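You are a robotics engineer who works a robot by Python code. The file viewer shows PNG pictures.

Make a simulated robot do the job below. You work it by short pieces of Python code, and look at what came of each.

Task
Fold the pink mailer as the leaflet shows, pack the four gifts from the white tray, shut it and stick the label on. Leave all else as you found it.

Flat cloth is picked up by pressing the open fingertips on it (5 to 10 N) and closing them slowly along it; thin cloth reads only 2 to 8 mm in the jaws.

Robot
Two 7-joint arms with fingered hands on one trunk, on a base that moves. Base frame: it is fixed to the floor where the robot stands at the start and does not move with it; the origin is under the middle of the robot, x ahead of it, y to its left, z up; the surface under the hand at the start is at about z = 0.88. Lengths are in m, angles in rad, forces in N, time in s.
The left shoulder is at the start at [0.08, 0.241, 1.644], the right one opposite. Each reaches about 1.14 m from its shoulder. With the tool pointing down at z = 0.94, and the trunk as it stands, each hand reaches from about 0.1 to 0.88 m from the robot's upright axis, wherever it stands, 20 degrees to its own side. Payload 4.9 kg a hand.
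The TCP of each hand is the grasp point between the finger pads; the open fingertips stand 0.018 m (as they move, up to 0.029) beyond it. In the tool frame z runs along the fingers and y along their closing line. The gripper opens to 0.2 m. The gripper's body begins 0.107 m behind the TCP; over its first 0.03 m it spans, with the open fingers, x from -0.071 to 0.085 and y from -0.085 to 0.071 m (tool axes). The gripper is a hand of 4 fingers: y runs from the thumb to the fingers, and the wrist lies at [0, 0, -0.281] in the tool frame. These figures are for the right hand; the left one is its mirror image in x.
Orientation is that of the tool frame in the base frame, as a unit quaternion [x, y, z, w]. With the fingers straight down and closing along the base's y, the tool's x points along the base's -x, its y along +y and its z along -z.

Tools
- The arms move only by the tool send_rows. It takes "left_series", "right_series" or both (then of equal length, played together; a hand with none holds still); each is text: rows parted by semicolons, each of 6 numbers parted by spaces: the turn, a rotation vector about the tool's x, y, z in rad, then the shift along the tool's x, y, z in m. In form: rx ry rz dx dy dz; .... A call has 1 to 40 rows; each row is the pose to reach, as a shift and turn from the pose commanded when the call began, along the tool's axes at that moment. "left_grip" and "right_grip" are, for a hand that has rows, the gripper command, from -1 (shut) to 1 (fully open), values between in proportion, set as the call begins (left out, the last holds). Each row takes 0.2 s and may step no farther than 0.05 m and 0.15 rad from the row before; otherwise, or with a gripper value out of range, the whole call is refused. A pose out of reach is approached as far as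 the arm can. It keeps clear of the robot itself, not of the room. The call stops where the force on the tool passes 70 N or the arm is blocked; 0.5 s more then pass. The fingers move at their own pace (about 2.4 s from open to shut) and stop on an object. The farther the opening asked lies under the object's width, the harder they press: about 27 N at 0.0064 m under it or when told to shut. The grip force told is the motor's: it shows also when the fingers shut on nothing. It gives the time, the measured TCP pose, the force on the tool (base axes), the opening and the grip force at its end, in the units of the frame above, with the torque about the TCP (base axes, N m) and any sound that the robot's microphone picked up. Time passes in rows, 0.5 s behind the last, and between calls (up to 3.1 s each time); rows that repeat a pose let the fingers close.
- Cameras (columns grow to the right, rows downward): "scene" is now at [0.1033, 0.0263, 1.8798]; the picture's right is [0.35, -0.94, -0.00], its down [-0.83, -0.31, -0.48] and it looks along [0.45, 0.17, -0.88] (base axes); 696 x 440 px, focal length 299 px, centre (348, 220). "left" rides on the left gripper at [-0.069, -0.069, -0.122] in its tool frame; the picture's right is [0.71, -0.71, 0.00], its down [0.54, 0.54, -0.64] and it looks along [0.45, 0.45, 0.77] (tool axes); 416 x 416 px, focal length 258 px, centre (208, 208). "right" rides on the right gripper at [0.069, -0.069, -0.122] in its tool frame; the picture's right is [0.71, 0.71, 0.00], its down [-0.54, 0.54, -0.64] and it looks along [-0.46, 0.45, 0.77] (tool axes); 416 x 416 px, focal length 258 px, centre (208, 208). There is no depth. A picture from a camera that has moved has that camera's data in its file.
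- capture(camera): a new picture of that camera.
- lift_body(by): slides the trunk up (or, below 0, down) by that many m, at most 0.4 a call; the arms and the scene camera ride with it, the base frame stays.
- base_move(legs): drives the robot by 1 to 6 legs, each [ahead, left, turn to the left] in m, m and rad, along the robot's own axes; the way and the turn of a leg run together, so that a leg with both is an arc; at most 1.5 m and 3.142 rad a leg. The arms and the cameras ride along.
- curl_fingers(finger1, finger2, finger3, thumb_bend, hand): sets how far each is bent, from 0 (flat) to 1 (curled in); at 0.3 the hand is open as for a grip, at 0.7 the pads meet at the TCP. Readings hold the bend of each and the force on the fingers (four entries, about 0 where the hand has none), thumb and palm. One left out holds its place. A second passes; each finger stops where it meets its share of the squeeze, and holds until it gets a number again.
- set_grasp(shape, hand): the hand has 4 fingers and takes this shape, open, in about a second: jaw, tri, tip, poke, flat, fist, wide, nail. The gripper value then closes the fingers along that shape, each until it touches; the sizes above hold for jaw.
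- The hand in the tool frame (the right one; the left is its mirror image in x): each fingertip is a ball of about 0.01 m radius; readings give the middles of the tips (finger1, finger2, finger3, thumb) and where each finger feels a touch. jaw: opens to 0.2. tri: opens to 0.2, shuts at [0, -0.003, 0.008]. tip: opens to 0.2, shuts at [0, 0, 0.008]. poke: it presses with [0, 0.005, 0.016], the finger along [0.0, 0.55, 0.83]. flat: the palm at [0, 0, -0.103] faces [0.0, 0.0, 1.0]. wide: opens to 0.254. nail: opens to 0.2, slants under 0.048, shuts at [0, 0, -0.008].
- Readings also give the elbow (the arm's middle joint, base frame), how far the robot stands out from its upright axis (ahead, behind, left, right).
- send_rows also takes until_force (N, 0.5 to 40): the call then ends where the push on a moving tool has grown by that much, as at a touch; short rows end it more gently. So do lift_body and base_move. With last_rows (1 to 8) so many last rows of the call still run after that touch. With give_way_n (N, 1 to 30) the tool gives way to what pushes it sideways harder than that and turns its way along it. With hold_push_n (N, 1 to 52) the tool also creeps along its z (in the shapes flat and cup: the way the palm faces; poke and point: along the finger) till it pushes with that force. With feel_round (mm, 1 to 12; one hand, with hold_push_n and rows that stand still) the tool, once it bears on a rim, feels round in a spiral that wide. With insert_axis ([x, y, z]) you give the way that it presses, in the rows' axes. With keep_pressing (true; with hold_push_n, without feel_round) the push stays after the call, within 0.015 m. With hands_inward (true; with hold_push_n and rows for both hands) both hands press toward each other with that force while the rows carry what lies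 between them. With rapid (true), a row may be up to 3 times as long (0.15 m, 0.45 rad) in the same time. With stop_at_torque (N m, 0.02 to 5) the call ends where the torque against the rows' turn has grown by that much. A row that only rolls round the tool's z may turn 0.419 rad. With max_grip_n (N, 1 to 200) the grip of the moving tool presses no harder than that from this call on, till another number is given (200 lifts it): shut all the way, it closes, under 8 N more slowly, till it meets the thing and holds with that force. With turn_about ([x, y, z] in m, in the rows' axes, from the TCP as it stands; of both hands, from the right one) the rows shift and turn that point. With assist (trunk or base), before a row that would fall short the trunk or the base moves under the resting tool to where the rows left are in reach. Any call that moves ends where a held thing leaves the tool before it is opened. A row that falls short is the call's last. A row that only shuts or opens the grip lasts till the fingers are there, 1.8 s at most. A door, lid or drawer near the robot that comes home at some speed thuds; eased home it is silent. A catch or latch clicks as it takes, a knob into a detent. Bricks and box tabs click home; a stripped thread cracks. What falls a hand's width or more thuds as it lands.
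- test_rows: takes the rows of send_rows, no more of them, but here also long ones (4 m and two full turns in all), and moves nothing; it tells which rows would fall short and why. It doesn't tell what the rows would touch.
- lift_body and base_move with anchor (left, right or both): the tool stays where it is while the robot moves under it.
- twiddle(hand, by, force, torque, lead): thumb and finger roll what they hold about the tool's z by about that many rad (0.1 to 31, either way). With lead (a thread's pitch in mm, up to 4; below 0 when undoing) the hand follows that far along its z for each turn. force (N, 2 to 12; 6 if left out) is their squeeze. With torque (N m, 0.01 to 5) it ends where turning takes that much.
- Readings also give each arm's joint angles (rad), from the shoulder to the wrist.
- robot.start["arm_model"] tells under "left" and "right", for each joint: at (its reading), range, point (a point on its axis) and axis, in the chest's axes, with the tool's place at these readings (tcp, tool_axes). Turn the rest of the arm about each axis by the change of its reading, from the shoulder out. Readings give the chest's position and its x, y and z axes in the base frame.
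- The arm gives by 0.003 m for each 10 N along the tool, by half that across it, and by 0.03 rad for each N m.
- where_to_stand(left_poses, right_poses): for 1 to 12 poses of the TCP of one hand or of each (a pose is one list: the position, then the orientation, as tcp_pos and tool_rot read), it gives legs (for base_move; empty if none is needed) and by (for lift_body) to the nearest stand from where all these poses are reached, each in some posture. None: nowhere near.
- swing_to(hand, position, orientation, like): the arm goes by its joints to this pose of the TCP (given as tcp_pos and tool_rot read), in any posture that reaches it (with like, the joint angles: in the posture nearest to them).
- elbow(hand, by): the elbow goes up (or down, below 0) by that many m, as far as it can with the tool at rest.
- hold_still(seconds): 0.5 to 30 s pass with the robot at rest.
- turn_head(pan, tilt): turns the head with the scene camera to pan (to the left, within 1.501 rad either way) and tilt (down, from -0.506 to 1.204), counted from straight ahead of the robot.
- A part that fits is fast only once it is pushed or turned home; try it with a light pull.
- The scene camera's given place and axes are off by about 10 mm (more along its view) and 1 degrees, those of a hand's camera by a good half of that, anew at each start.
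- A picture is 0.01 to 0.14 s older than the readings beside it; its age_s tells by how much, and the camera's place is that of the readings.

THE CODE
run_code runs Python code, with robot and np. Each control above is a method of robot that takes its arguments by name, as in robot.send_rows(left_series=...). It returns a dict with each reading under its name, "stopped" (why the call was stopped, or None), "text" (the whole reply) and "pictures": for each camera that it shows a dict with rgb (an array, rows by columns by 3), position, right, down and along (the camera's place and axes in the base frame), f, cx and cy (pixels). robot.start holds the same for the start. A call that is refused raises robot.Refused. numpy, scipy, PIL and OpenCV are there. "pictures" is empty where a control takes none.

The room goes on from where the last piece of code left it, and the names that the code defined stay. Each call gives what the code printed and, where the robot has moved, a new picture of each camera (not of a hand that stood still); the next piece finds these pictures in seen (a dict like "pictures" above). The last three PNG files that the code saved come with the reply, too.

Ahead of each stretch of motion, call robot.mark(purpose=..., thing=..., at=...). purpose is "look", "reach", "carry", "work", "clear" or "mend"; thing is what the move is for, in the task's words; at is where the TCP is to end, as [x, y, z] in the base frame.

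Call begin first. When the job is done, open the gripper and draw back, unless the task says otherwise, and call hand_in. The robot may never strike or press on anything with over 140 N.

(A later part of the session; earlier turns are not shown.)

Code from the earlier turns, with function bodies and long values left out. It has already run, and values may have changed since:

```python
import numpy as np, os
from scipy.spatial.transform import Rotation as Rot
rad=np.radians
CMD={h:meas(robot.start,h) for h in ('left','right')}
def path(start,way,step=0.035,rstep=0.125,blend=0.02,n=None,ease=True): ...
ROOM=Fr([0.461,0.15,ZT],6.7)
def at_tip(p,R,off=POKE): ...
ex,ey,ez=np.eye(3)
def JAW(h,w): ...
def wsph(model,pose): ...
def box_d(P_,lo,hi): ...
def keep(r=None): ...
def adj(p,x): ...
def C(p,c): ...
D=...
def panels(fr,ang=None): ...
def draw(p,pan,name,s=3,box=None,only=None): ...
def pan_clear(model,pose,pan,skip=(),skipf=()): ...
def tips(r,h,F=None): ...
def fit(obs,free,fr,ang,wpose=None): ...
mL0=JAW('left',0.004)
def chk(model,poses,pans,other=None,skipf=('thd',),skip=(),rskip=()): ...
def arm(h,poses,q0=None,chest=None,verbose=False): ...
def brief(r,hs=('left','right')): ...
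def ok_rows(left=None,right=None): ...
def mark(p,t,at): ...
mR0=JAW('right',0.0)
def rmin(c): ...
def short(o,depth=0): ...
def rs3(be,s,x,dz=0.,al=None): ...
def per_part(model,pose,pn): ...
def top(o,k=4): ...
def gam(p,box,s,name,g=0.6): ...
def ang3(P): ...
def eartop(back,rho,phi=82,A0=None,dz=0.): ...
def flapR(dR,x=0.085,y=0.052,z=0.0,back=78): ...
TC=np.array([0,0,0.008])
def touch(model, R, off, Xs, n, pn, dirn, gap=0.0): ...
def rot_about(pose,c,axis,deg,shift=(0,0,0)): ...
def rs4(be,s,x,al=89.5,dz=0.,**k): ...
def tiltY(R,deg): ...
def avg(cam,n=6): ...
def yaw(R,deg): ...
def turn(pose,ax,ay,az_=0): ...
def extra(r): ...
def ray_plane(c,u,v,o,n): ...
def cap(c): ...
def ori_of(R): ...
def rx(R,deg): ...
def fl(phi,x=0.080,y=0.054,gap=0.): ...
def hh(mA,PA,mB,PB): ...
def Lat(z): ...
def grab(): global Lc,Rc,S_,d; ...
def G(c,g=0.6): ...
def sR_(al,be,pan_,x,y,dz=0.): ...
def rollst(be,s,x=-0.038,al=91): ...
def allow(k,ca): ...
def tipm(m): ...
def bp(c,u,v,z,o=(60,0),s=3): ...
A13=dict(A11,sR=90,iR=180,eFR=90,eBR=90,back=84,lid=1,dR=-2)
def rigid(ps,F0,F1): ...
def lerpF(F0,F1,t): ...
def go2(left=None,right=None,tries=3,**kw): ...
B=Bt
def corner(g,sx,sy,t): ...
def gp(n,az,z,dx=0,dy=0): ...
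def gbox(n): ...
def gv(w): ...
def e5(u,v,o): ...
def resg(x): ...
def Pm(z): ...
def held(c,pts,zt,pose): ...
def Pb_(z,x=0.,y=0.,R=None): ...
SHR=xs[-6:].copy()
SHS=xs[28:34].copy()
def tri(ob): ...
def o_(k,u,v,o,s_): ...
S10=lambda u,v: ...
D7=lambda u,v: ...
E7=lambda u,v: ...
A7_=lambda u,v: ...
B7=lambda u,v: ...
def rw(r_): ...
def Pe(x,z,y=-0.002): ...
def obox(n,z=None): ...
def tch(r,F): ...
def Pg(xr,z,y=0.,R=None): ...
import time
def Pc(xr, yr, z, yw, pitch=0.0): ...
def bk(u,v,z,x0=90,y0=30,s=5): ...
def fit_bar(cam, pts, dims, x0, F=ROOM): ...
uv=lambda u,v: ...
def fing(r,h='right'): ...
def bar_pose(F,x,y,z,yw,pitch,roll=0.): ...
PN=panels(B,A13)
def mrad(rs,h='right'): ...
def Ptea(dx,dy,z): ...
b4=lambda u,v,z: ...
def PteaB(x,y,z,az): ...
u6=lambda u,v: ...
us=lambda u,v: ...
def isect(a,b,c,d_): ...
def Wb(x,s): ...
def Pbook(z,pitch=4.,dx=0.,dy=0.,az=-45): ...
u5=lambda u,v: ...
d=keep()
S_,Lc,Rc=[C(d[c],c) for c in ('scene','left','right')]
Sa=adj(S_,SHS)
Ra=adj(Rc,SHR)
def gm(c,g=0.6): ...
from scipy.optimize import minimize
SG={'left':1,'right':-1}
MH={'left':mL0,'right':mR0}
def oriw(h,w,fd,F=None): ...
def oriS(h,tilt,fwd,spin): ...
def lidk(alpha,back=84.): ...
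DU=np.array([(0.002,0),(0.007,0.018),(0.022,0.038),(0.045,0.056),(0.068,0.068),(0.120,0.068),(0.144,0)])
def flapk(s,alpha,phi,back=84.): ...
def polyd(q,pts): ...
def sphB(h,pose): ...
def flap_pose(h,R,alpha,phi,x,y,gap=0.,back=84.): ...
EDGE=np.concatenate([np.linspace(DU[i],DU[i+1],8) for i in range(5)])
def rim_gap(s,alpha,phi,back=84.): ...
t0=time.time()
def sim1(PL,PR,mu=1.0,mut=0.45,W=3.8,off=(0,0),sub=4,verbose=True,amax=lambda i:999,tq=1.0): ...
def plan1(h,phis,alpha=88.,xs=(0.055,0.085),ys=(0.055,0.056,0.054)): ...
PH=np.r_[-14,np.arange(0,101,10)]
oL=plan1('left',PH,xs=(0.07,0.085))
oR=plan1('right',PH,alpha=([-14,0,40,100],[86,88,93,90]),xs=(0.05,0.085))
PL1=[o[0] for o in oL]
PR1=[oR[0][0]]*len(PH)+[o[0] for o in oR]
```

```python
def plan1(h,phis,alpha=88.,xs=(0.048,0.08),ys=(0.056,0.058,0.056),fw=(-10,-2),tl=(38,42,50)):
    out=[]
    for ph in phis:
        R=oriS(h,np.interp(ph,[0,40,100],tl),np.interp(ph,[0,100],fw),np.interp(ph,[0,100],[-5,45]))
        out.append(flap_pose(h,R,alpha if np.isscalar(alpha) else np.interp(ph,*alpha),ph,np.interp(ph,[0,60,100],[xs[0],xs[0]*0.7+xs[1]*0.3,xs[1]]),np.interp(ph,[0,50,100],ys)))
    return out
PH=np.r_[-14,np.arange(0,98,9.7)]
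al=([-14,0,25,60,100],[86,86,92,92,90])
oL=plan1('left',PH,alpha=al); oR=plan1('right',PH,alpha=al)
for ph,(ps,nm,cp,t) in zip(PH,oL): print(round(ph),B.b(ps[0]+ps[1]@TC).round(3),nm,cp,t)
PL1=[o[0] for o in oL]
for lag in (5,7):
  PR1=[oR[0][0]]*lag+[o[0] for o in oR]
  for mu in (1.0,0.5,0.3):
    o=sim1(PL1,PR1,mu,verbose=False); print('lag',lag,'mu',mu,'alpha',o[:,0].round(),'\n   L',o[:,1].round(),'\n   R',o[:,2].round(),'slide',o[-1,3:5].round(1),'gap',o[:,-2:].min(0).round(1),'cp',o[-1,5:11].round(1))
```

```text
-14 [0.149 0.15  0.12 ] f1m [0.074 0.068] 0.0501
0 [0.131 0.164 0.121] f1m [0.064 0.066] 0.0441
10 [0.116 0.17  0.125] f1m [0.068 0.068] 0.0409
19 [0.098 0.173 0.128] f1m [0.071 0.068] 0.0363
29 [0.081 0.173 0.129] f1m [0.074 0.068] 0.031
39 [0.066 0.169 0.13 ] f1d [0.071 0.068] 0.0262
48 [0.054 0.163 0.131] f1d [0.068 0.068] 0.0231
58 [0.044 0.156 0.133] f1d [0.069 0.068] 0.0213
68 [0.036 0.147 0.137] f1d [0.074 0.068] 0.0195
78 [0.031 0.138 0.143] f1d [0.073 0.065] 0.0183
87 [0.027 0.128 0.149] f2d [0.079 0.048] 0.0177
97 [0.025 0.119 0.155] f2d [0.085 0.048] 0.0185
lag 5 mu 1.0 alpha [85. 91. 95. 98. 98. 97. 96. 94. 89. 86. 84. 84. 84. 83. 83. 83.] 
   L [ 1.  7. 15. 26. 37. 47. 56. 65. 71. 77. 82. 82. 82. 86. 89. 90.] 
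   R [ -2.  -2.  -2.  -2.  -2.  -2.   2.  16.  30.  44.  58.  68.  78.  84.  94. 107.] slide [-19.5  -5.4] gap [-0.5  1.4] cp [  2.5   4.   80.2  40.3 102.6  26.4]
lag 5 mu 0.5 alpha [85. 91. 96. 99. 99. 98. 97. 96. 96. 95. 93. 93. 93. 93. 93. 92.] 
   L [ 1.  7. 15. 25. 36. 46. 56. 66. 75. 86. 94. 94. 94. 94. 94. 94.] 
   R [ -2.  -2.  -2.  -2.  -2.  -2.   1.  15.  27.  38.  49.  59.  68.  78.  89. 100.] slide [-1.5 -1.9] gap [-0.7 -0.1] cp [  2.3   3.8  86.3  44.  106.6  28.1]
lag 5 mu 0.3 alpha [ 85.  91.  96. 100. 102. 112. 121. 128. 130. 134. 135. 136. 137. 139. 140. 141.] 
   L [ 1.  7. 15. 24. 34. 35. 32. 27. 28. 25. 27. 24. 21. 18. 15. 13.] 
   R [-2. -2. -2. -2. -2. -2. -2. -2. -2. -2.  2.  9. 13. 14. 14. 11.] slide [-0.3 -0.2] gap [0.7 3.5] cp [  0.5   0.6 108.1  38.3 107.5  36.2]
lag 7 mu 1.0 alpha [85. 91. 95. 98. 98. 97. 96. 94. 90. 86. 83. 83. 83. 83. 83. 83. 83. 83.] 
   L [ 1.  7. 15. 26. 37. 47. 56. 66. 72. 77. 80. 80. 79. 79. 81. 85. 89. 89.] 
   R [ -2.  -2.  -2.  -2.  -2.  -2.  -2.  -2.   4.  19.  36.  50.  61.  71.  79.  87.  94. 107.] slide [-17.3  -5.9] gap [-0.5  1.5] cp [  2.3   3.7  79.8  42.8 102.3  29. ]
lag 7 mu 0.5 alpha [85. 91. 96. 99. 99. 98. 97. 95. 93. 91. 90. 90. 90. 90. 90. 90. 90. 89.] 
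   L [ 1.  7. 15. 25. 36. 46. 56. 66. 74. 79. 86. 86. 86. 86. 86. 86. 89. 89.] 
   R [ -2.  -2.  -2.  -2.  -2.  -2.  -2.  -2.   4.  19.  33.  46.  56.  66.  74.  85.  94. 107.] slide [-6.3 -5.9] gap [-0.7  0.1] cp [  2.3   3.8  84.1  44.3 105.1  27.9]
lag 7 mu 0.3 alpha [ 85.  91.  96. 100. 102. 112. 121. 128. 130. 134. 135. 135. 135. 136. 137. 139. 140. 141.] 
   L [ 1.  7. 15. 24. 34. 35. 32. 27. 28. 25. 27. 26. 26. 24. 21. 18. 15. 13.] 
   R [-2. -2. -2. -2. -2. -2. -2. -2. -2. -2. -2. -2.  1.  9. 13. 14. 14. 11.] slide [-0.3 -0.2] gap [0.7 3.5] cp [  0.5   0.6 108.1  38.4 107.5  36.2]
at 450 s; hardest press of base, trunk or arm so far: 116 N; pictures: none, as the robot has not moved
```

```python
def densify(m,k=4):
    s,nm=m; out=[]; on=[]
    for i in range(len(s)):
        out.append(s[i]); on.append(nm[i])
        if i+1<len(s) and nm[i][:2]==nm[i+1][:2] and nm[i][0] in 'ft' and nm[i+1][2] in 'md':
            for t in np.linspace(0,1,k+1)[1:-1]: out.append(s[i]*(1-t)+s[i+1]*t); on.append(nm[i+1])
    return np.array(out),on
MH={'left':densify(mL0),'right':densify(mR0)}
def rollpath(h,frames,Rs,pose0,poly=DU,bias=None):
    """frames: list of (o,M) of the panel in B; no-slip rolling from pose0"""
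    out=[pose0]; info=[]
    def near(ps,fr):
        c,rr=sphB(h,ps); q=(c-fr[0])@fr[1]; cp=polyd(q,poly); v=q-cp; dn=np.linalg.norm(v,axis=1); i=(dn-rr).argmin(); return dn[i]-rr[i],cp[i],v[i]/dn[i],MH[h][1][i]
    for k in range(1,len(frames)):
        ps=out[-1]; g,cp,nl,nm=near(ps,frames[k-1]); tl=(B.w(*(frames[k-1][0]+frames[k-1][1]@cp))-ps[0])@ps[1]; info.append((nm,cp[:2].round(3)))
        if bias is not None: cp=cp+bias[k]
        p=B.w(*(frames[k][0]+frames[k][1]@cp))-Rs[k]@tl
        for _ in range(5):
            g,_,nl2,_=near((p,Rs[k]),frames[k]); p=p-B.R@frames[k][1]@nl2*g
        out.append((p,Rs[k]))
    g,cp,nl,nm=near(out[-1],frames[-1]); info.append((nm,cp[:2].round(3)))
    return out,info
def plan2(h,alpha,x0=0.06,y0=0.05,fw=(-10,2),tl=(38,41,50),pe=97):
    phs=np.linspace(0,pe,51); Rs=[oriS(h,np.interp(ph,[0,40,pe],tl),np.interp(ph,[0,pe],fw),np.interp(ph,[0,pe],[-5,45])) for ph in phs]
    p0=flap_pose(h,Rs[0],alpha,0,x0,y0)[0]
    o,inf=rollpath(h,[flapk(SG[h],alpha,ph) for ph in phs],Rs,p0)
    return phs[::5],o[::5],inf[::5]
for y0 in (0.045,0.053,0.06):
    phs,o,inf=plan2('left',87.,y0=y0); print(y0)
    for ph,ps,i_ in list(zip(phs,o,inf))[::2]: oo,M=flapk(1,87,ph); X=B.b(ps[0]+ps[1]@TC); print('  ',round(ph),X.round(3),i_,((X-oo)@M).round(3))
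```

```text
0.045
   0 [0.132 0.152 0.134] ('f1m', array([0.09 , 0.068])) [0.06  0.045 0.046]
   19 [0.112 0.155 0.132] ('f1m', array([0.075, 0.055])) [0.057 0.036 0.04 ]
   39 [0.095 0.152 0.13 ] ('f1m', array([0.074, 0.052])) [0.054 0.029 0.034]
   58 [0.081 0.143 0.128] ('f1m', array([0.073, 0.05 ])) [0.051 0.023 0.027]
   78 [0.071 0.131 0.125] ('f1m', array([0.072, 0.047])) [0.047 0.02  0.019]
   97 [0.068 0.124 0.123] ('f2d', array([0.053, 0.009])) [0.046 0.016 0.018]
0.053
   0 [0.131 0.161 0.134] ('f1m', array([0.081, 0.068])) [0.06  0.053 0.045]
   19 [0.109 0.163 0.132] ('f1m', array([0.075, 0.063])) [0.057 0.045 0.04 ]
   39 [0.09  0.158 0.13 ] ('f1m', array([0.074, 0.06 ])) [0.054 0.037 0.034]
   58 [0.074 0.147 0.128] ('f1m', array([0.073, 0.058])) [0.051 0.031 0.027]
   78 [0.063 0.132 0.125] ('f1m', array([0.072, 0.055])) [0.047 0.028 0.019]
   97 [0.06  0.123 0.124] ('f2d', array([0.053, 0.017])) [0.046 0.024 0.018]
0.06
   0 [0.13  0.167 0.134] ('f1m', array([0.076, 0.068])) [0.06  0.06  0.043]
   19 [0.107 0.169 0.133] ('f1m', array([0.075, 0.068])) [0.057 0.052 0.04 ]
   39 [0.085 0.164 0.131] ('f1m', array([0.074, 0.068])) [0.054 0.044 0.034]
   58 [0.068 0.151 0.128] ('f1m', array([0.073, 0.065])) [0.051 0.039 0.027]
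   78 [0.056 0.134 0.125] ('f1m', array([0.072, 0.062])) [0.047 0.035 0.019]
   97 [0.053 0.122 0.124] ('f2d', array([0.053, 0.024])) [0.046 0.031 0.018]
at 450 s; hardest press of base, trunk or arm so far: 116 N; pictures: none, as the robot has not moved
```

```python
def plan2(h,alpha,x0=0.095,y0=0.06,fw=(-10,0),tl=(37,40,49),pe=96,sp=(0,75)):
    phs=np.linspace(0,pe,51); Rs=[oriS(h,np.interp(ph,[0,40,pe],tl),np.interp(ph,[0,pe],fw),np.interp(ph,[0,pe],sp)) for ph in phs]
    p0=flap_pose(h,Rs[0],alpha,0,x0,y0)[0]
    o,inf=rollpath(h,[flapk(SG[h],alpha,ph) for ph in phs],Rs,p0)
    return phs[::5],o[::5],inf[::5]
for x0,y0 in ((0.095,0.055),(0.095,0.062),(0.102,0.062)):
    phs,o,inf=plan2('left',87.,x0=x0,y0=y0); print(x0,y0)
    for ph,ps,i_ in list(zip(phs,o,inf))[::2]: oo,M=flapk(1,87,ph); X=B.b(ps[0]+ps[1]@TC); print('  ',round(ph),X.round(3),i_,((X-oo)@M).round(3))
    a=arm('left',path(CMD['left'],[o[0]])); print(a); print(arm('left',o,q0=a['q']))
```

```text
0.095 0.055
   0 [0.133 0.163 0.169] ('f1m', array([0.118, 0.068])) [0.095 0.055 0.045]
   19 [0.11  0.168 0.165] ('f1m', array([0.111, 0.064])) [0.09 0.05 0.04]
   38 [0.087 0.166 0.161] ('f1m', array([0.109, 0.062])) [0.084 0.046 0.035]
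   58 [0.067 0.156 0.157] ('f1m', array([0.108, 0.06 ])) [0.079 0.044 0.03 ]
   77 [0.051 0.141 0.153] ('f1m', array([0.106, 0.058])) [0.074 0.043 0.024]
   96 [0.04  0.123 0.15 ] ('f1m', array([0.105, 0.056])) [0.071 0.045 0.02 ]
{'margin': (0.24, 6, 8), 'err': np.float64(0.0), 'wall': np.float64(0.038), 'furn': np.float64(0.039), 'q': array([ 0.08,  0.5 ,  0.27,  1.  ,  0.48, -1.77, -1.69])}
{'margin': (0.21, 6, 3), 'err': np.float64(0.0), 'wall': np.float64(0.021), 'furn': np.float64(0.039), 'q': array([-0.13,  0.19,  0.49,  1.33,  0.74, -1.71, -0.49])}
0.095 0.062
   0 [0.132 0.169 0.169] ('f1m', array([0.113, 0.068])) [0.095 0.062 0.043]
   19 [0.107 0.174 0.165] ('f1m', array([0.111, 0.068])) [0.09  0.057 0.04 ]
   38 [0.083 0.171 0.161] ('f1m', array([0.11 , 0.068])) [0.084 0.053 0.035]
   58 [0.061 0.16  0.157] ('f1m', array([0.108, 0.067])) [0.079 0.051 0.03 ]
   77 [0.044 0.143 0.153] ('f1m', array([0.107, 0.065])) [0.075 0.05  0.024]
   96 [0.033 0.122 0.15 ] ('f1m', array([0.106, 0.063])) [0.071 0.052 0.02 ]
{'margin': (0.23, 6, 8), 'err': np.float64(0.0), 'wall': np.float64(0.032), 'furn': np.float64(0.039), 'q': array([ 0.08,  0.5 ,  0.28,  1.  ,  0.47, -1.78, -1.7 ])}
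{'margin': (0.2, 6, 3), 'err': np.float64(0.0), 'wall': np.float64(0.017), 'furn': np.float64(0.039), 'q': array([-0.14,  0.17,  0.49,  1.35,  0.75, -1.71, -0.48])}
0.102 0.062
   0 [0.132 0.169 0.176] ('f1m', array([0.12 , 0.068])) [0.102 0.062 0.043]
   19 [0.107 0.174 0.172] ('f1m', array([0.118, 0.068])) [0.097 0.057 0.04 ]
   38 [0.083 0.171 0.168] ('f1m', array([0.117, 0.068])) [0.091 0.053 0.035]
   58 [0.061 0.16  0.164] ('f1m', array([0.115, 0.067])) [0.086 0.051 0.03 ]
   77 [0.044 0.143 0.16 ] ('f1m', array([0.114, 0.065])) [0.082 0.05  0.024]
   96 [0.034 0.122 0.157] ('f1m', array([0.113, 0.063])) [0.078 0.052 0.02 ]
{'margin': (0.21, 6, 8), 'err': np.float64(0.0), 'wall': np.float64(0.032), 'furn': np.float64(0.034), 'q': array([ 0.08,  0.5 ,  0.27,  1.02,  0.47, -1.79, -1.69])}
{'margin': (0.19, 6, 4), 'err': np.float64(0.0), 'wall': np.float64(0.017), 'furn': np.float64(0.034), 'q': array([-0.13,  0.17,  0.48,  1.37,  0.76, -1.73, -0.47])}
at 450 s; hardest press of base, trunk or arm so far: 116 N; pictures: none, as the robot has not moved
```

```python
def dragp(h,pose,a0,a1,phi0,phi1,turn=0.6,n=8,back=(84,84)):
    als=np.linspace(a0,a1,5*n+1); Rs=[Rot.from_rotvec(-B.R[:,1]*rad((a_-a0)*turn)).as_matrix()@pose[1] for a_ in als]
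    fr=[flapk(SG[h],a_,np.interp(a_,[a0,a1],[phi0,phi1]),np.interp(a_,[a0,a1],back)) for a_ in als]
    o,inf=rollpath(h,fr,Rs,pose); return als[::5],o[::5],inf[::5]
PL_={}; 
for h,fw,tl in (('left',(-2,4),(35,38,47)),('right',(-6,4),(37,40,47))):
    phs,o,inf=plan2(h,87.,x0=0.095,y0=0.06,fw=fw,tl=tl); print(h)
    for ph,ps,i_ in list(zip(phs,o,inf))[::2]: oo,M=flapk(SG[h],87,ph); X=B.b(ps[0]+ps[1]@TC); print('  ',round(ph),X.round(3),i_,((X-oo)@M).round(3))
    als,o2,inf2=dragp(h,o[-1],87,130,96,96)
    for al_,ps,i_ in list(zip(als,o2,inf2))[::2]: print('  a',round(al_),B.b(ps[0]+ps[1]@TC).round(3),i_,pan_clear(MH[h],ps,panels(B,{**A13,'lid':al_-84,'dL':96,'dR':96}),skip=('dL','dR')))
    a=arm(h,path(CMD[h],[o[0]])); print(a); a=arm(h,o,q0=a['q']); print(a); print(arm(h,o2,q0=a['q']))
    PL_[h]=(o,o2)
st={h:(PL_[h][0][0][0]+B.R@np.array([0.012,0,0]),PL_[h][0][0][1]) for h in PL_}
PL1=[st['left']]+PL_['left'][0]+[PL_['left'][0][-1]]*11+PL_['left'][1][1:]; PR1=[st['right']]*12+PL_['right'][0]+PL_['right'][1][1:]
for mu in (1.0,0.5,0.3):
    o=sim1(PL1,PR1,mu,verbose=False,amax=lambda i:87 if i<12 else 999); print('mu',mu,'alpha',o[:,0].round(),'\n   L',o[:,1].round(),'\n   R',o[:,2].round(),'slide',o[[10,21,-1],3:5].round(1).tolist(),'gap',o[:,-2:].min(0).round(1),'cp',o[-1,5:11].round(1))
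```

```text
left
   0 [0.135 0.168 0.169] ('f1m', array([0.111, 0.068])) [0.095 0.06  0.046]
   19 [0.111 0.173 0.164] ('f1m', array([0.107, 0.068])) [0.089 0.054 0.043]
   38 [0.087 0.17  0.16 ] ('f1m', array([0.105, 0.066])) [0.083 0.05  0.038]
   58 [0.065 0.16  0.154] ('f1m', array([0.103, 0.065])) [0.077 0.047 0.032]
   77 [0.049 0.143 0.15 ] ('f1m', array([0.101, 0.063])) [0.071 0.046 0.026]
   96 [0.038 0.123 0.146] ('f1m', array([0.1  , 0.061])) [0.067 0.047 0.021]
  a 87 [0.038 0.123 0.146] ('f1m', array([0.1  , 0.061])) (0.0169, 'lid', 'f2m')
  a 98 [0.024 0.123 0.135] ('f1m', array([0.1  , 0.061])) (0.0175, 'lid', 'f2m')
  a 108 [0.011 0.123 0.121] ('f1m', array([0.1  , 0.061])) (0.0184, 'lid', 'f2m')
  a 119 [0.002 0.123 0.105] ('f1m', array([0.101, 0.061])) (0.0086, 'rL', 'thd')
  a 130 [-0.004  0.123  0.088] ('f1m', array([0.101, 0.061])) (-0.0039, 'sL', 'thd')
{'margin': (0.29, 6, 8), 'err': np.float64(0.0), 'wall': np.float64(0.042), 'furn': np.float64(0.041), 'q': array([ 0.04,  0.41,  0.28,  1.16,  0.48, -1.72, -1.74])}
{'margin': (0.27, 6, 3), 'err': np.float64(0.0), 'wall': np.float64(0.025), 'furn': np.float64(0.041), 'q': array([-0.13,  0.14,  0.46,  1.39,  0.75, -1.65, -0.51])}
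{'margin': (0.35, 6, 0), 'err': np.float64(0.0), 'wall': np.float64(0.034), 'furn': np.float64(0.118), 'q': array([-0.16, -0.12,  0.41,  1.44,  1.03, -1.22, -0.97])}
right
   0 [ 0.132 -0.167  0.169] ('f1m', array([0.113, 0.068])) [0.095 0.06  0.043]
   19 [ 0.108 -0.172  0.165] ('f1m', array([0.108, 0.068])) [0.09  0.055 0.04 ]
   38 [ 0.084 -0.169  0.161] ('f1m', array([0.107, 0.067])) [0.084 0.051 0.035]
   58 [ 0.063 -0.158  0.157] ('f1m', array([0.105, 0.065])) [0.079 0.048 0.03 ]
   77 [ 0.047 -0.142  0.153] ('f1m', array([0.104, 0.063])) [0.074 0.047 0.025]
   96 [ 0.038 -0.123  0.15 ] ('f1m', array([0.103, 0.061])) [0.07  0.048 0.02 ]
  a 87 [ 0.038 -0.123  0.15 ] ('f1m', array([0.103, 0.061])) (0.0178, 'lid', 'f2m')
  a 98 [ 0.022 -0.123  0.139] ('f1m', array([0.103, 0.061])) (0.0185, 'lid', 'f2m')
  a 108 [ 0.01  -0.123  0.125] ('f1m', array([0.103, 0.061])) (0.0194, 'lid', 'f2m')
  a 119 [-0.    -0.123  0.109] ('f1m', array([0.103, 0.061])) (0.0123, 'sR', 'thd')
  a 130 [-0.006 -0.123  0.091] ('f1m', array([0.103, 0.061])) (-0.0038, 'sR', 'thd')
{'margin': (0.33, 6, 18), 'err': np.float64(0.0), 'wall': np.float64(0.259), 'furn': np.float64(0.037), 'q': array([-0.02,  0.58,  0.2 ,  0.86,  0.5 , -1.68, -1.76])}
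{'margin': (0.28, 6, 4), 'err': np.float64(0.0), 'wall': np.float64(0.248), 'furn': np.float64(0.037), 'q': array([-0.23,  0.25,  0.43,  1.26,  0.7 , -1.66, -0.55])}
{'margin': (0.34, 6, 0), 'err': np.float64(0.0), 'wall': np.float64(0.271), 'furn': np.float64(0.121), 'q': array([-0.28, -0.02,  0.42,  1.36,  0.98, -1.27, -0.99])}
mu 1.0 alpha [ 86.  87.  87.  87.  87.  87.  87.  87.  87.  87.  87.  87.  87.  87.  87.  87.  87.  87.  87.  87.  88.  88.  93.  98. 104. 109. 114. 120. 125. 130.] 
   L [ 1.  9. 19. 28. 38. 47. 57. 66. 76. 85. 93. 93. 93. 93. 93. 93. 93. 93. 93. 93. 93. 93. 93. 93. 93. 93. 93. 93. 93. 93.] 
   R [-2. -2. -2. -2. -2. -2. -2. -2. -2. -2. -2.  0. 10. 20. 30. 40. 49. 59. 69. 79. 89. 98. 99. 99. 98. 98. 98. 98. 98. 98.] slide [[-0.1, -2.2], [-0.2, -3.1], [-0.3, -3.0]] gap [0.7 0.8] cp [  1.6   1.7 100.9  60.3 103.3  59.8]
mu 0.5 alpha [ 86.  87.  87.  87.  87.  87.  87.  87.  87.  87.  87.  87.  87.  87.  87.  87.  87.  87.  88.  88.  88.  88.  93.  98. 104. 109. 114. 120. 125. 130.] 
   L [ 1.  9. 19. 28. 38. 47. 57. 66. 76. 85. 94. 94. 94. 94. 94. 94. 94. 94. 94. 94. 94. 94. 94. 94. 94. 94. 94. 94. 94. 94.] 
   R [-2. -2. -2. -2. -2. -2. -2. -2. -2. -2. -2.  0. 10. 19. 29. 39. 48. 58. 68. 78. 87. 97. 97. 97. 97. 97. 97. 97. 97. 97.] slide [[-0.2, -1.2], [-0.2, -1.7], [-0.3, -1.7]] gap [0.7 0.7] cp [  1.6   1.7 100.6  60.6 103.   60.3]
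mu 0.3 alpha [ 86.  87.  87.  87.  87.  87.  87.  87.  87.  87.  87.  87.  87.  87.  87.  87.  88.  88.  88.  88.  88.  88.  93.  99. 104. 109. 114. 120. 125. 129.] 
   L [ 1.  9. 19. 28. 38. 47. 57. 66. 76. 85. 94. 94. 94. 94. 94. 94. 94. 94. 94. 94. 94. 94. 94. 94. 94. 94. 94. 94. 94. 94.] 
   R [-2. -2. -2. -2. -2. -2. -2. -2. -2. -2. -2.  0. 10. 19. 29. 38. 48. 57. 67. 77. 87. 97. 97. 97. 97. 97. 97. 97. 97. 97.] slide [[-0.2, -1.1], [-0.2, -1.5], [-0.3, -1.5]] gap [0.7 0.6] cp [  1.6   1.6  99.8  62.  102.2  61.8]
at 450 s; hardest press of base, trunk or arm so far: 116 N; pictures: none, as the robot has not moved
```

```python
def TB(h,xyz,tilt,fwd,spin): return at_tip(B.w(*xyz),oriS(h,tilt,fwd,spin),TC)
def PNa(**k): return panels(B,{**A13,**k})
phs,FL,infL=plan2('left',87.,x0=0.102,y0=0.059,fw=(-1,5),tl=(34,38,47))
stL=(FL[0][0]+B.R@np.array([0.010,0,0]),FL[0][1]); print(B.b(stL[0]+stL[1]@TC).round(3))
AL=path(CMD['left'],[TB('left',(0.05,0.236,0.15),16,4,12),TB('left',(0.125,0.232,0.155),16,1,2),TB('left',(0.15,0.195,0.168),26,0,0),stL],step=0.03,rstep=0.12,blend=0.02)
# right: backing pose on the lid's inner face
Rbk=oriS('right',15,32,45); Hh,u_,n_=lidk(86.5); X0=Hh+u_*0.085+ey*-0.05+n_*0.06
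Xb=touch(MH['right'],Rbk,TC,B.w(*X0),'lid',PNa(lid=2.5),-B.R@n_,0.0); bkR=at_tip(Xb,Rbk,TC); print('back',B.b(Xb).round(3))
AR=path(CMD['right'],[at_tip(B.w(-0.02,-0.015,0.135),B.o(-10,8,10),TC),(bkR[0]-B.R@np.array([0.03,0,0]),Rbk),bkR],step=0.03,rstep=0.14,blend=0.015)
n=max(len(AL),len(AR)); print(len(AL),len(AR))
AL=path(CMD['left'],[TB('left',(0.05,0.236,0.15),16,4,12),TB('left',(0.125,0.232,0.155),16,1,2),TB('left',(0.15,0.195,0.168),26,0,0),stL],step=0.03,rstep=0.12,blend=0.02,n=n)
aL=arm('left',AL); aR=arm('right',AR); print(aL,'\n',aR); print(arm('left',FL,q0=aL['q']))
print('L',chk(MH['left'],AL,PN,skipf=()))
print('R',[pan_clear(JAW('right',max(0.002,0.16-0.0145*k)),p,PN) for k,p in enumerate(AR)])
print('hh',hh(mL0,AL,mR0,AR),hh(mL0,FL,mR0,[bkR]),'flap-right',min(pan_clear(mR0,bkR,{'dL':PNa(dL=a_)['dL']})[0] for a_ in (80,96,110)))
print('L fold',chk(MH['left'],FL,[PNa(lid=3,dL=p_) for p_ in phs],skipf=(),skip=('dL',)))
print(ok_rows(left=AL,right=AR))
```

```text
[0.146 0.166 0.176]
back [ 0.064 -0.05   0.163]
12 15
{'margin': (0.29, 6, 14), 'err': np.float64(0.0), 'wall': np.float64(0.048), 'furn': np.float64(0.021), 'q': array([-0.01,  0.43,  0.36,  1.16,  0.43, -1.72, -1.75])} 
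 {'margin': (0.35, 6, 0), 'err': np.float64(0.0), 'wall': np.float64(0.365), 'furn': np.float64(0.082), 'q': array([-0.58, -0.02,  0.24,  1.7 ,  0.14, -1.08, -0.64])}
{'margin': (0.26, 6, 2), 'err': np.float64(0.0), 'wall': np.float64(0.025), 'furn': np.float64(0.034), 'q': array([-0.21,  0.14,  0.55,  1.41,  0.74, -1.66, -0.52])}
L {'pan': (0.0056, 'dL', 'f1m', 14), 'room': {'shelf': (0.024, 'wrist', 10)}}
R [(0.0222, 'lid', 'f2d'), (0.02, 'lid', 'f2p'), (0.0196, 'lid', 'f2p'), (0.0212, 'lid', 'f2p'), (0.0249, 'lid', 'f2p'), (0.0265, 'lid', 'f2p'), (0.0288, 'lid', 'f2p'), (0.0326, 'lid', 'f2p'), (0.0376, 'lid', 'f2p'), (0.0405, 'lid', 'f2m'), (0.0421, 'lid', 'f2m'), (0.0428, 'lid', 'f2m'), (0.037, 'lid', 'f3m'), (0.0166, 'lid', 'f3m'), (0.0024, 'lid', 'f3m')]
hh (0.08, 'body', 'cam', 0) (0.124, 'f1m', 'f1m', 10) flap-right 0.1043
L fold {'pan': (0.0159, 'lid', 'f2m', 10), 'room': {'wall': (0.03, 'wrist', 5)}}
True
at 450 s; hardest press of base, trunk or arm so far: 116 N; pictures: scene
```

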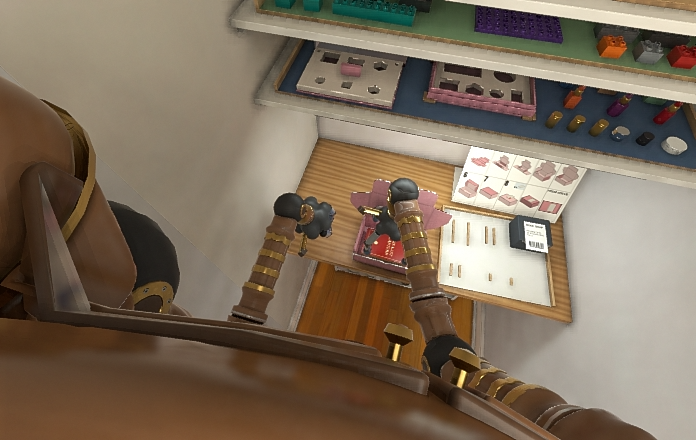

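```python
mark('reach','mailer lid flaps',stL[0])
r=go2(left=AL,right=AR,right_grip=gv(0.002)); brief(r); print(r['right_fingertips']); print(tips(r,'left',B).mean(0).round(4),tips(r,'right',B).mean(0).round(4))
```

```text
t 453.3 stopped None
  left [0.705, 0.2204, 1.063] F [-0.3, 0.3, 0.2] ff [0.1, 0.0, 0.0, 0.0, 0.0, 0.0] w 0.0018 q [-0.024, 0.419, 0.374, 1.201, 0.431, -1.735, -1.745] elb [0.2977, 0.252, 1.3329]
  right [0.6376, -0.0102, 1.0503] F [-0.3, 0.7, 0.6] ff [0.0, 0.0, 0.4, 0.0, 0.0, 0.0] w 0.0677 q [-0.55, -0.037, 0.208, 1.719, 0.143, -1.084, -0.627] elb [0.1049, -0.2357, 1.2782]
[[0.0413, 0.0001, 0.0078], [0.0001, 0.039, 0.0079], [-0.0402, -0.0004, 0.0083], [0.0005, -0.0458, 0.0085]]
[0.1453 0.165  0.1742] [ 0.0613 -0.0518  0.1613]
at 454 s; hardest press of base, trunk or arm so far: 116 N; pictures: scene, right, left
```

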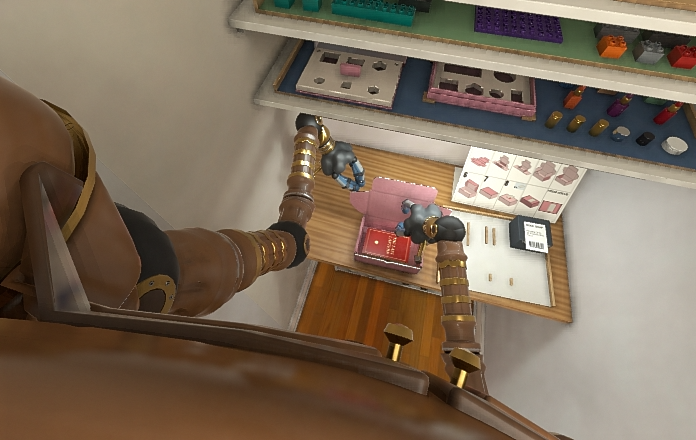

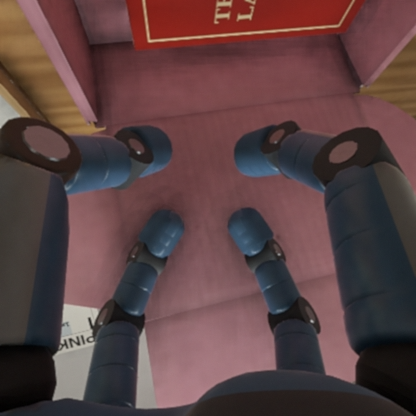

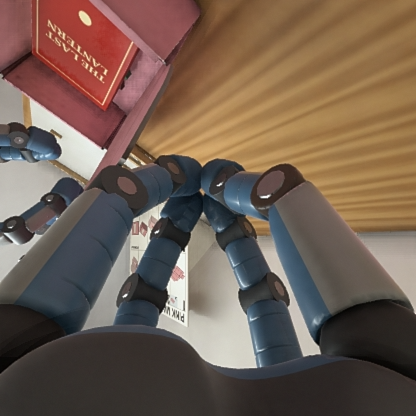

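```python
grab()
r=robot.curl_fingers(finger1=0.69,finger2=0.69,finger3=0.69,thumb_bend=0.69,hand='right'); LAST=r; brief(r); print(r['right_fingertips'])
```

```text
t 456.8 stopped None
  left [0.7047, 0.2205, 1.063] F [-0.2, -0.1, 0.7] ff [0.1, 0.0, 0.0, 0.0, 0.0, 0.0] w 0.0018 q [-0.024, 0.419, 0.374, 1.201, 0.429, -1.735, -1.747] elb [0.2977, 0.252, 1.3329]
  right [0.6374, -0.0102, 1.0501] F [0.0, -0.5, 0.2] ff [0.0, 0.1, 0.1, 0.0, 0.1, 0.0] w 0.0032 q [-0.55, -0.037, 0.208, 1.719, 0.141, -1.082, -0.627] elb [0.1049, -0.2357, 1.2782]
[[0.0138, 0.0001, 0.0089], [0.0005, 0.0132, 0.0098], [-0.0142, 0.0, 0.0095], [0.0, -0.012, 0.0079]]
at 457 s; hardest press of base, trunk or arm so far: 116 N; pictures: scene, right
```

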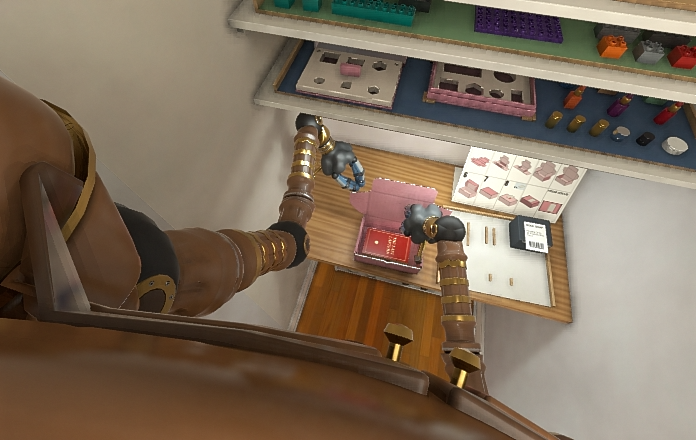

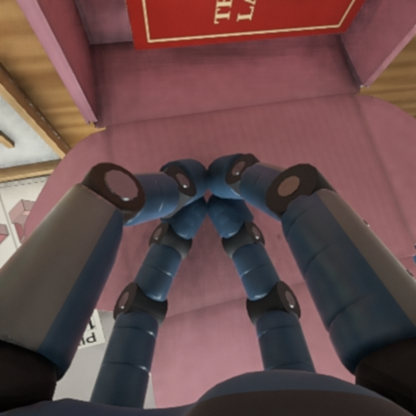

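```python
def look3(pn,only=None,sb=(330,150,470,290)):
    global d,S_,Lc,Rc,Sa,Ra
    d=keep(); S_,Lc,Rc=[C(d[c],c) for c in ('scene','left','right')]; Sa=adj(S_,SHS); Ra=adj(Rc,SHR)
    only=only or ('front','back','lid','rR','rL','dL','dR','tuck')
    draw(Sa,pn,'s.png',s=8,box=sb,only=only); draw(gm(Ra),pn,'r.png',s=3,only=only); draw(gm(Lc),pn,'l.png',s=3,only=only)
look3(PN)
```

```text
at 457 s; hardest press of base, trunk or arm so far: 116 N; pictures: s.png, r.png, l.png
```

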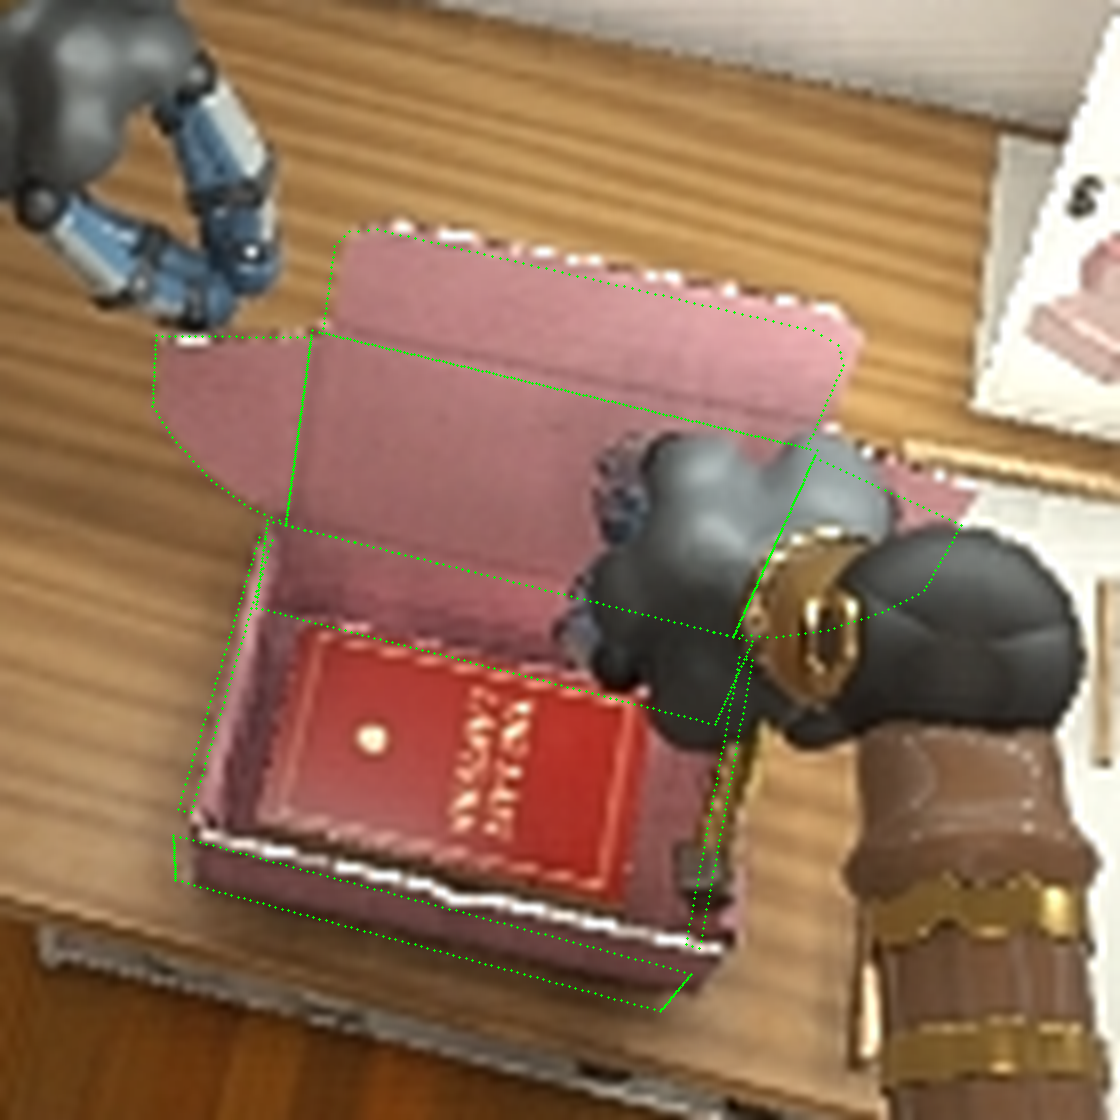

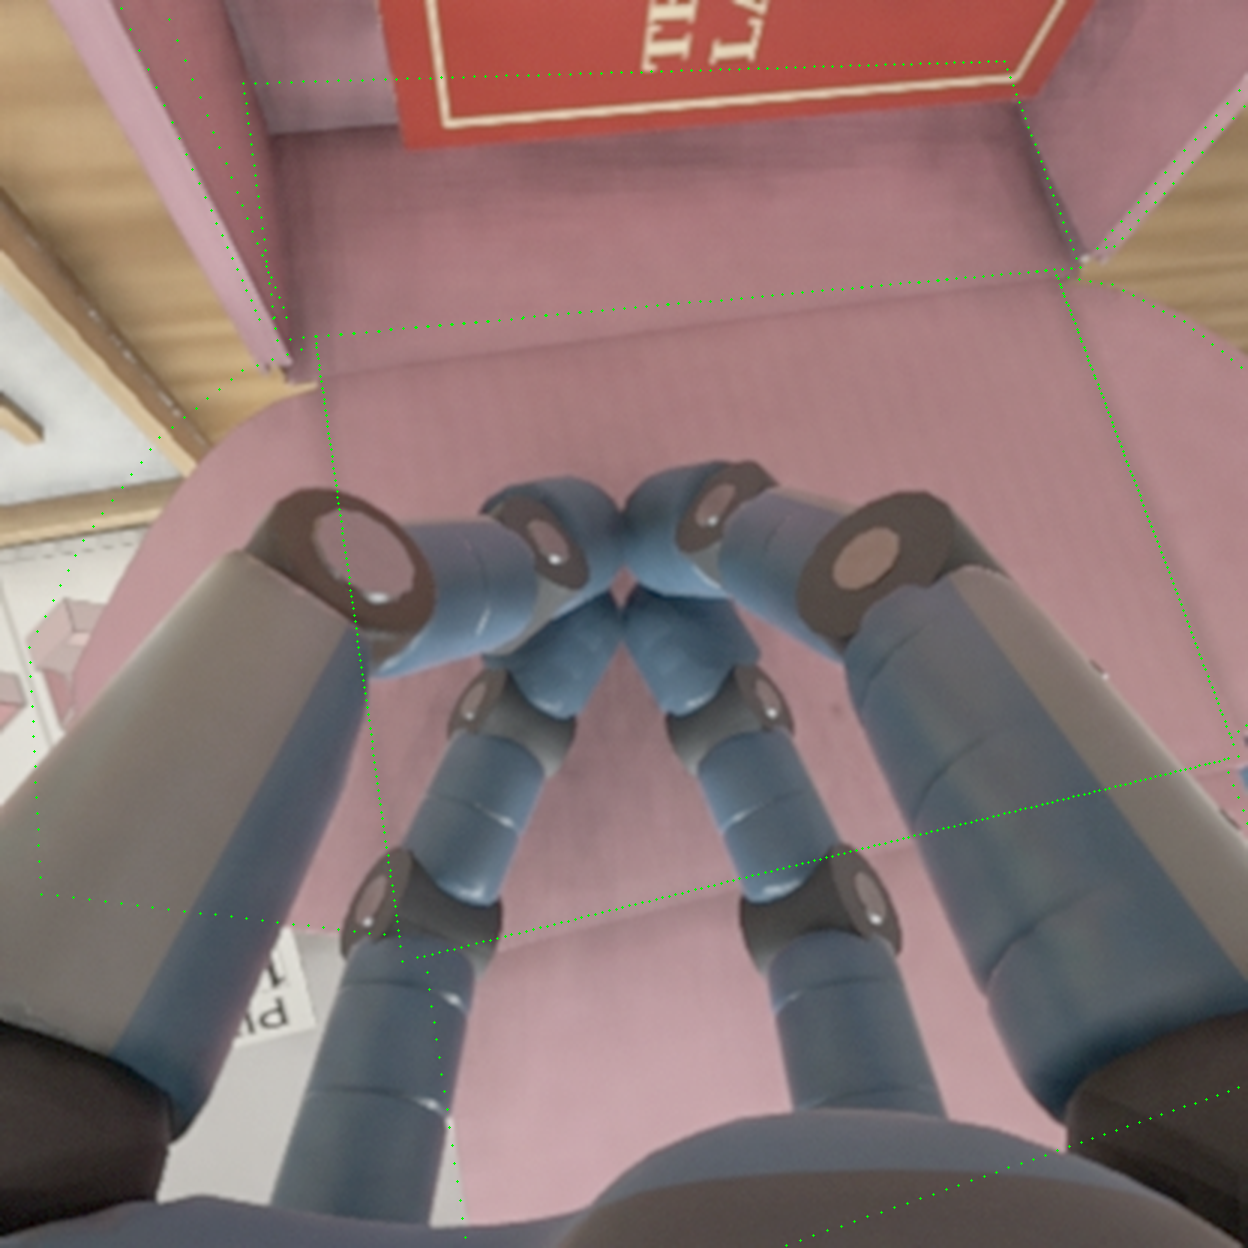

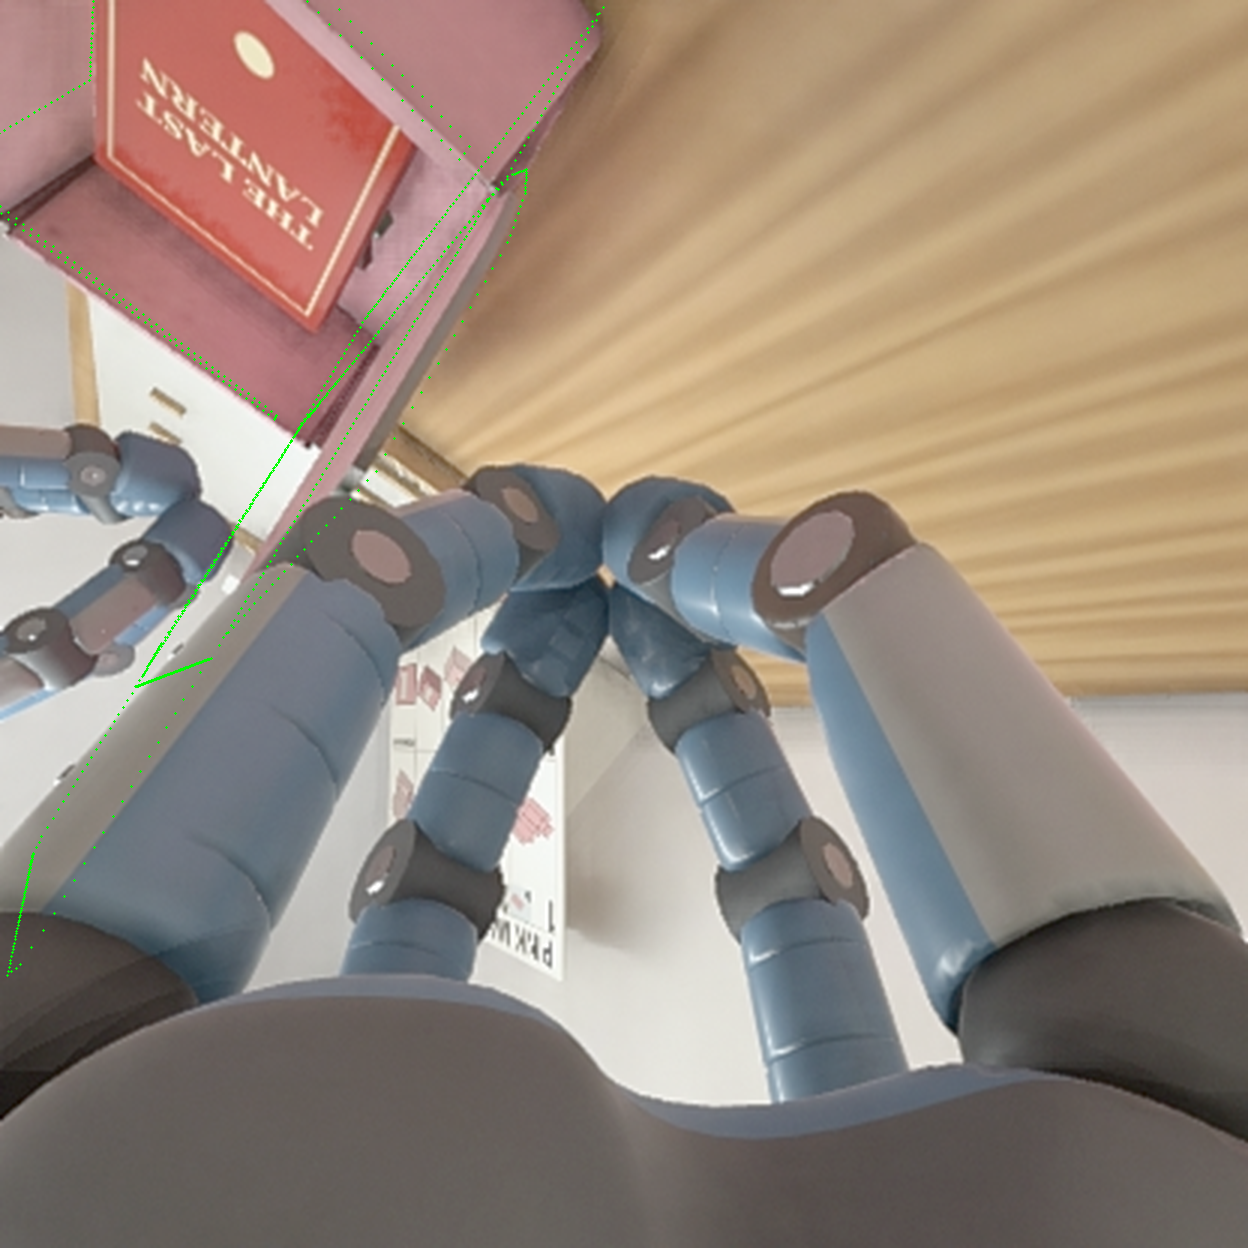

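```python
sS=lambda u,v,x0=330,y0=150:(x0+u/8,y0+v/8)
ob=[(Ra,318/3,381/3,'lid',(0,-0.1075)),(Ra,1068/3,277/3,'lid',(0,0.1075)),(Ra,287/3,381/3,'back',(0.077,-0.1165)),(Ra,272/3,134/3,'back',(0.002,-0.1105)),
    (Ra,280/3,362/3,'rR',(0.072,-0.003)),(Ra,1093/3,260/3,'rL',(0.072,0.003)),
    (Lc,490/3,188/3,'rL',(0.072,0.003)),(Lc,318/3,445/3,'rR',(0.072,-0.003)),(Lc,8/3,228/3,'rR',(-0.072,-0.003)),
    (Sa,*sS(200,838),'front',(-0.077,0.1165)),(Sa,*sS(724,948),'front',(-0.077,-0.1165)),(Sa,*sS(693,995),'front',(0,-0.1165)),
    (Sa,*sS(337,330),'lid',(0.149,0.103)),(Sa,*sS(980,492),'dR',(0.12,-0.068)),(Sa,*sS(162,342),'dL',(0.12,0.068)),(Sa,*sS(855,322),'tuck',(0.067,-0.098)),(Sa,*sS(355,235),'tuck',(0.067,0.098))]
B_old=B
Bn,An=fit(ob,['front','back','lid','dL','dR','tuck'],B,{**A13,'dL':0,'tuck':0},wpose=(0.02,0.02,5)); print(ROOM.b(Bn.c).round(4),Bn.deg)
pn=panels(Bn,An); only=('front','back','lid','rR','rL','dL','dR','tuck')
draw(Sa,pn,'s.png',s=8,box=(330,150,470,290),only=only); draw(gm(Ra),pn,'r.png',s=3,only=only)
```

```text
shift [ 0.0112 -0.0061  2.9116] {'front': np.float64(82.4), 'back': np.float64(87.8), 'lid': np.float64(-3.7), 'dL': np.float64(1.3), 'dR': np.float64(-2.0), 'tuck': np.float64(3.5)} res [ 0.1 -1.9 -3.8 -0.8 -0.6 -1.2  1.   2.1  0.5  0.5 -1.3  0.4 -2.2 -2.2 -4.1 -1.2  1.7  0.7 -0.3 -0.3 -0.5  0.2 -0.8 -2.  -1.3 -0.3 -1.6  0.  -0.5 -0.1 -1.4  0.3 -0.3
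 -0.5]
[ 0.111  -0.1314  0.0013] 7.911577761226587
at 457 s; hardest press of base, trunk or arm so far: 116 N; pictures: s.png, r.png
```

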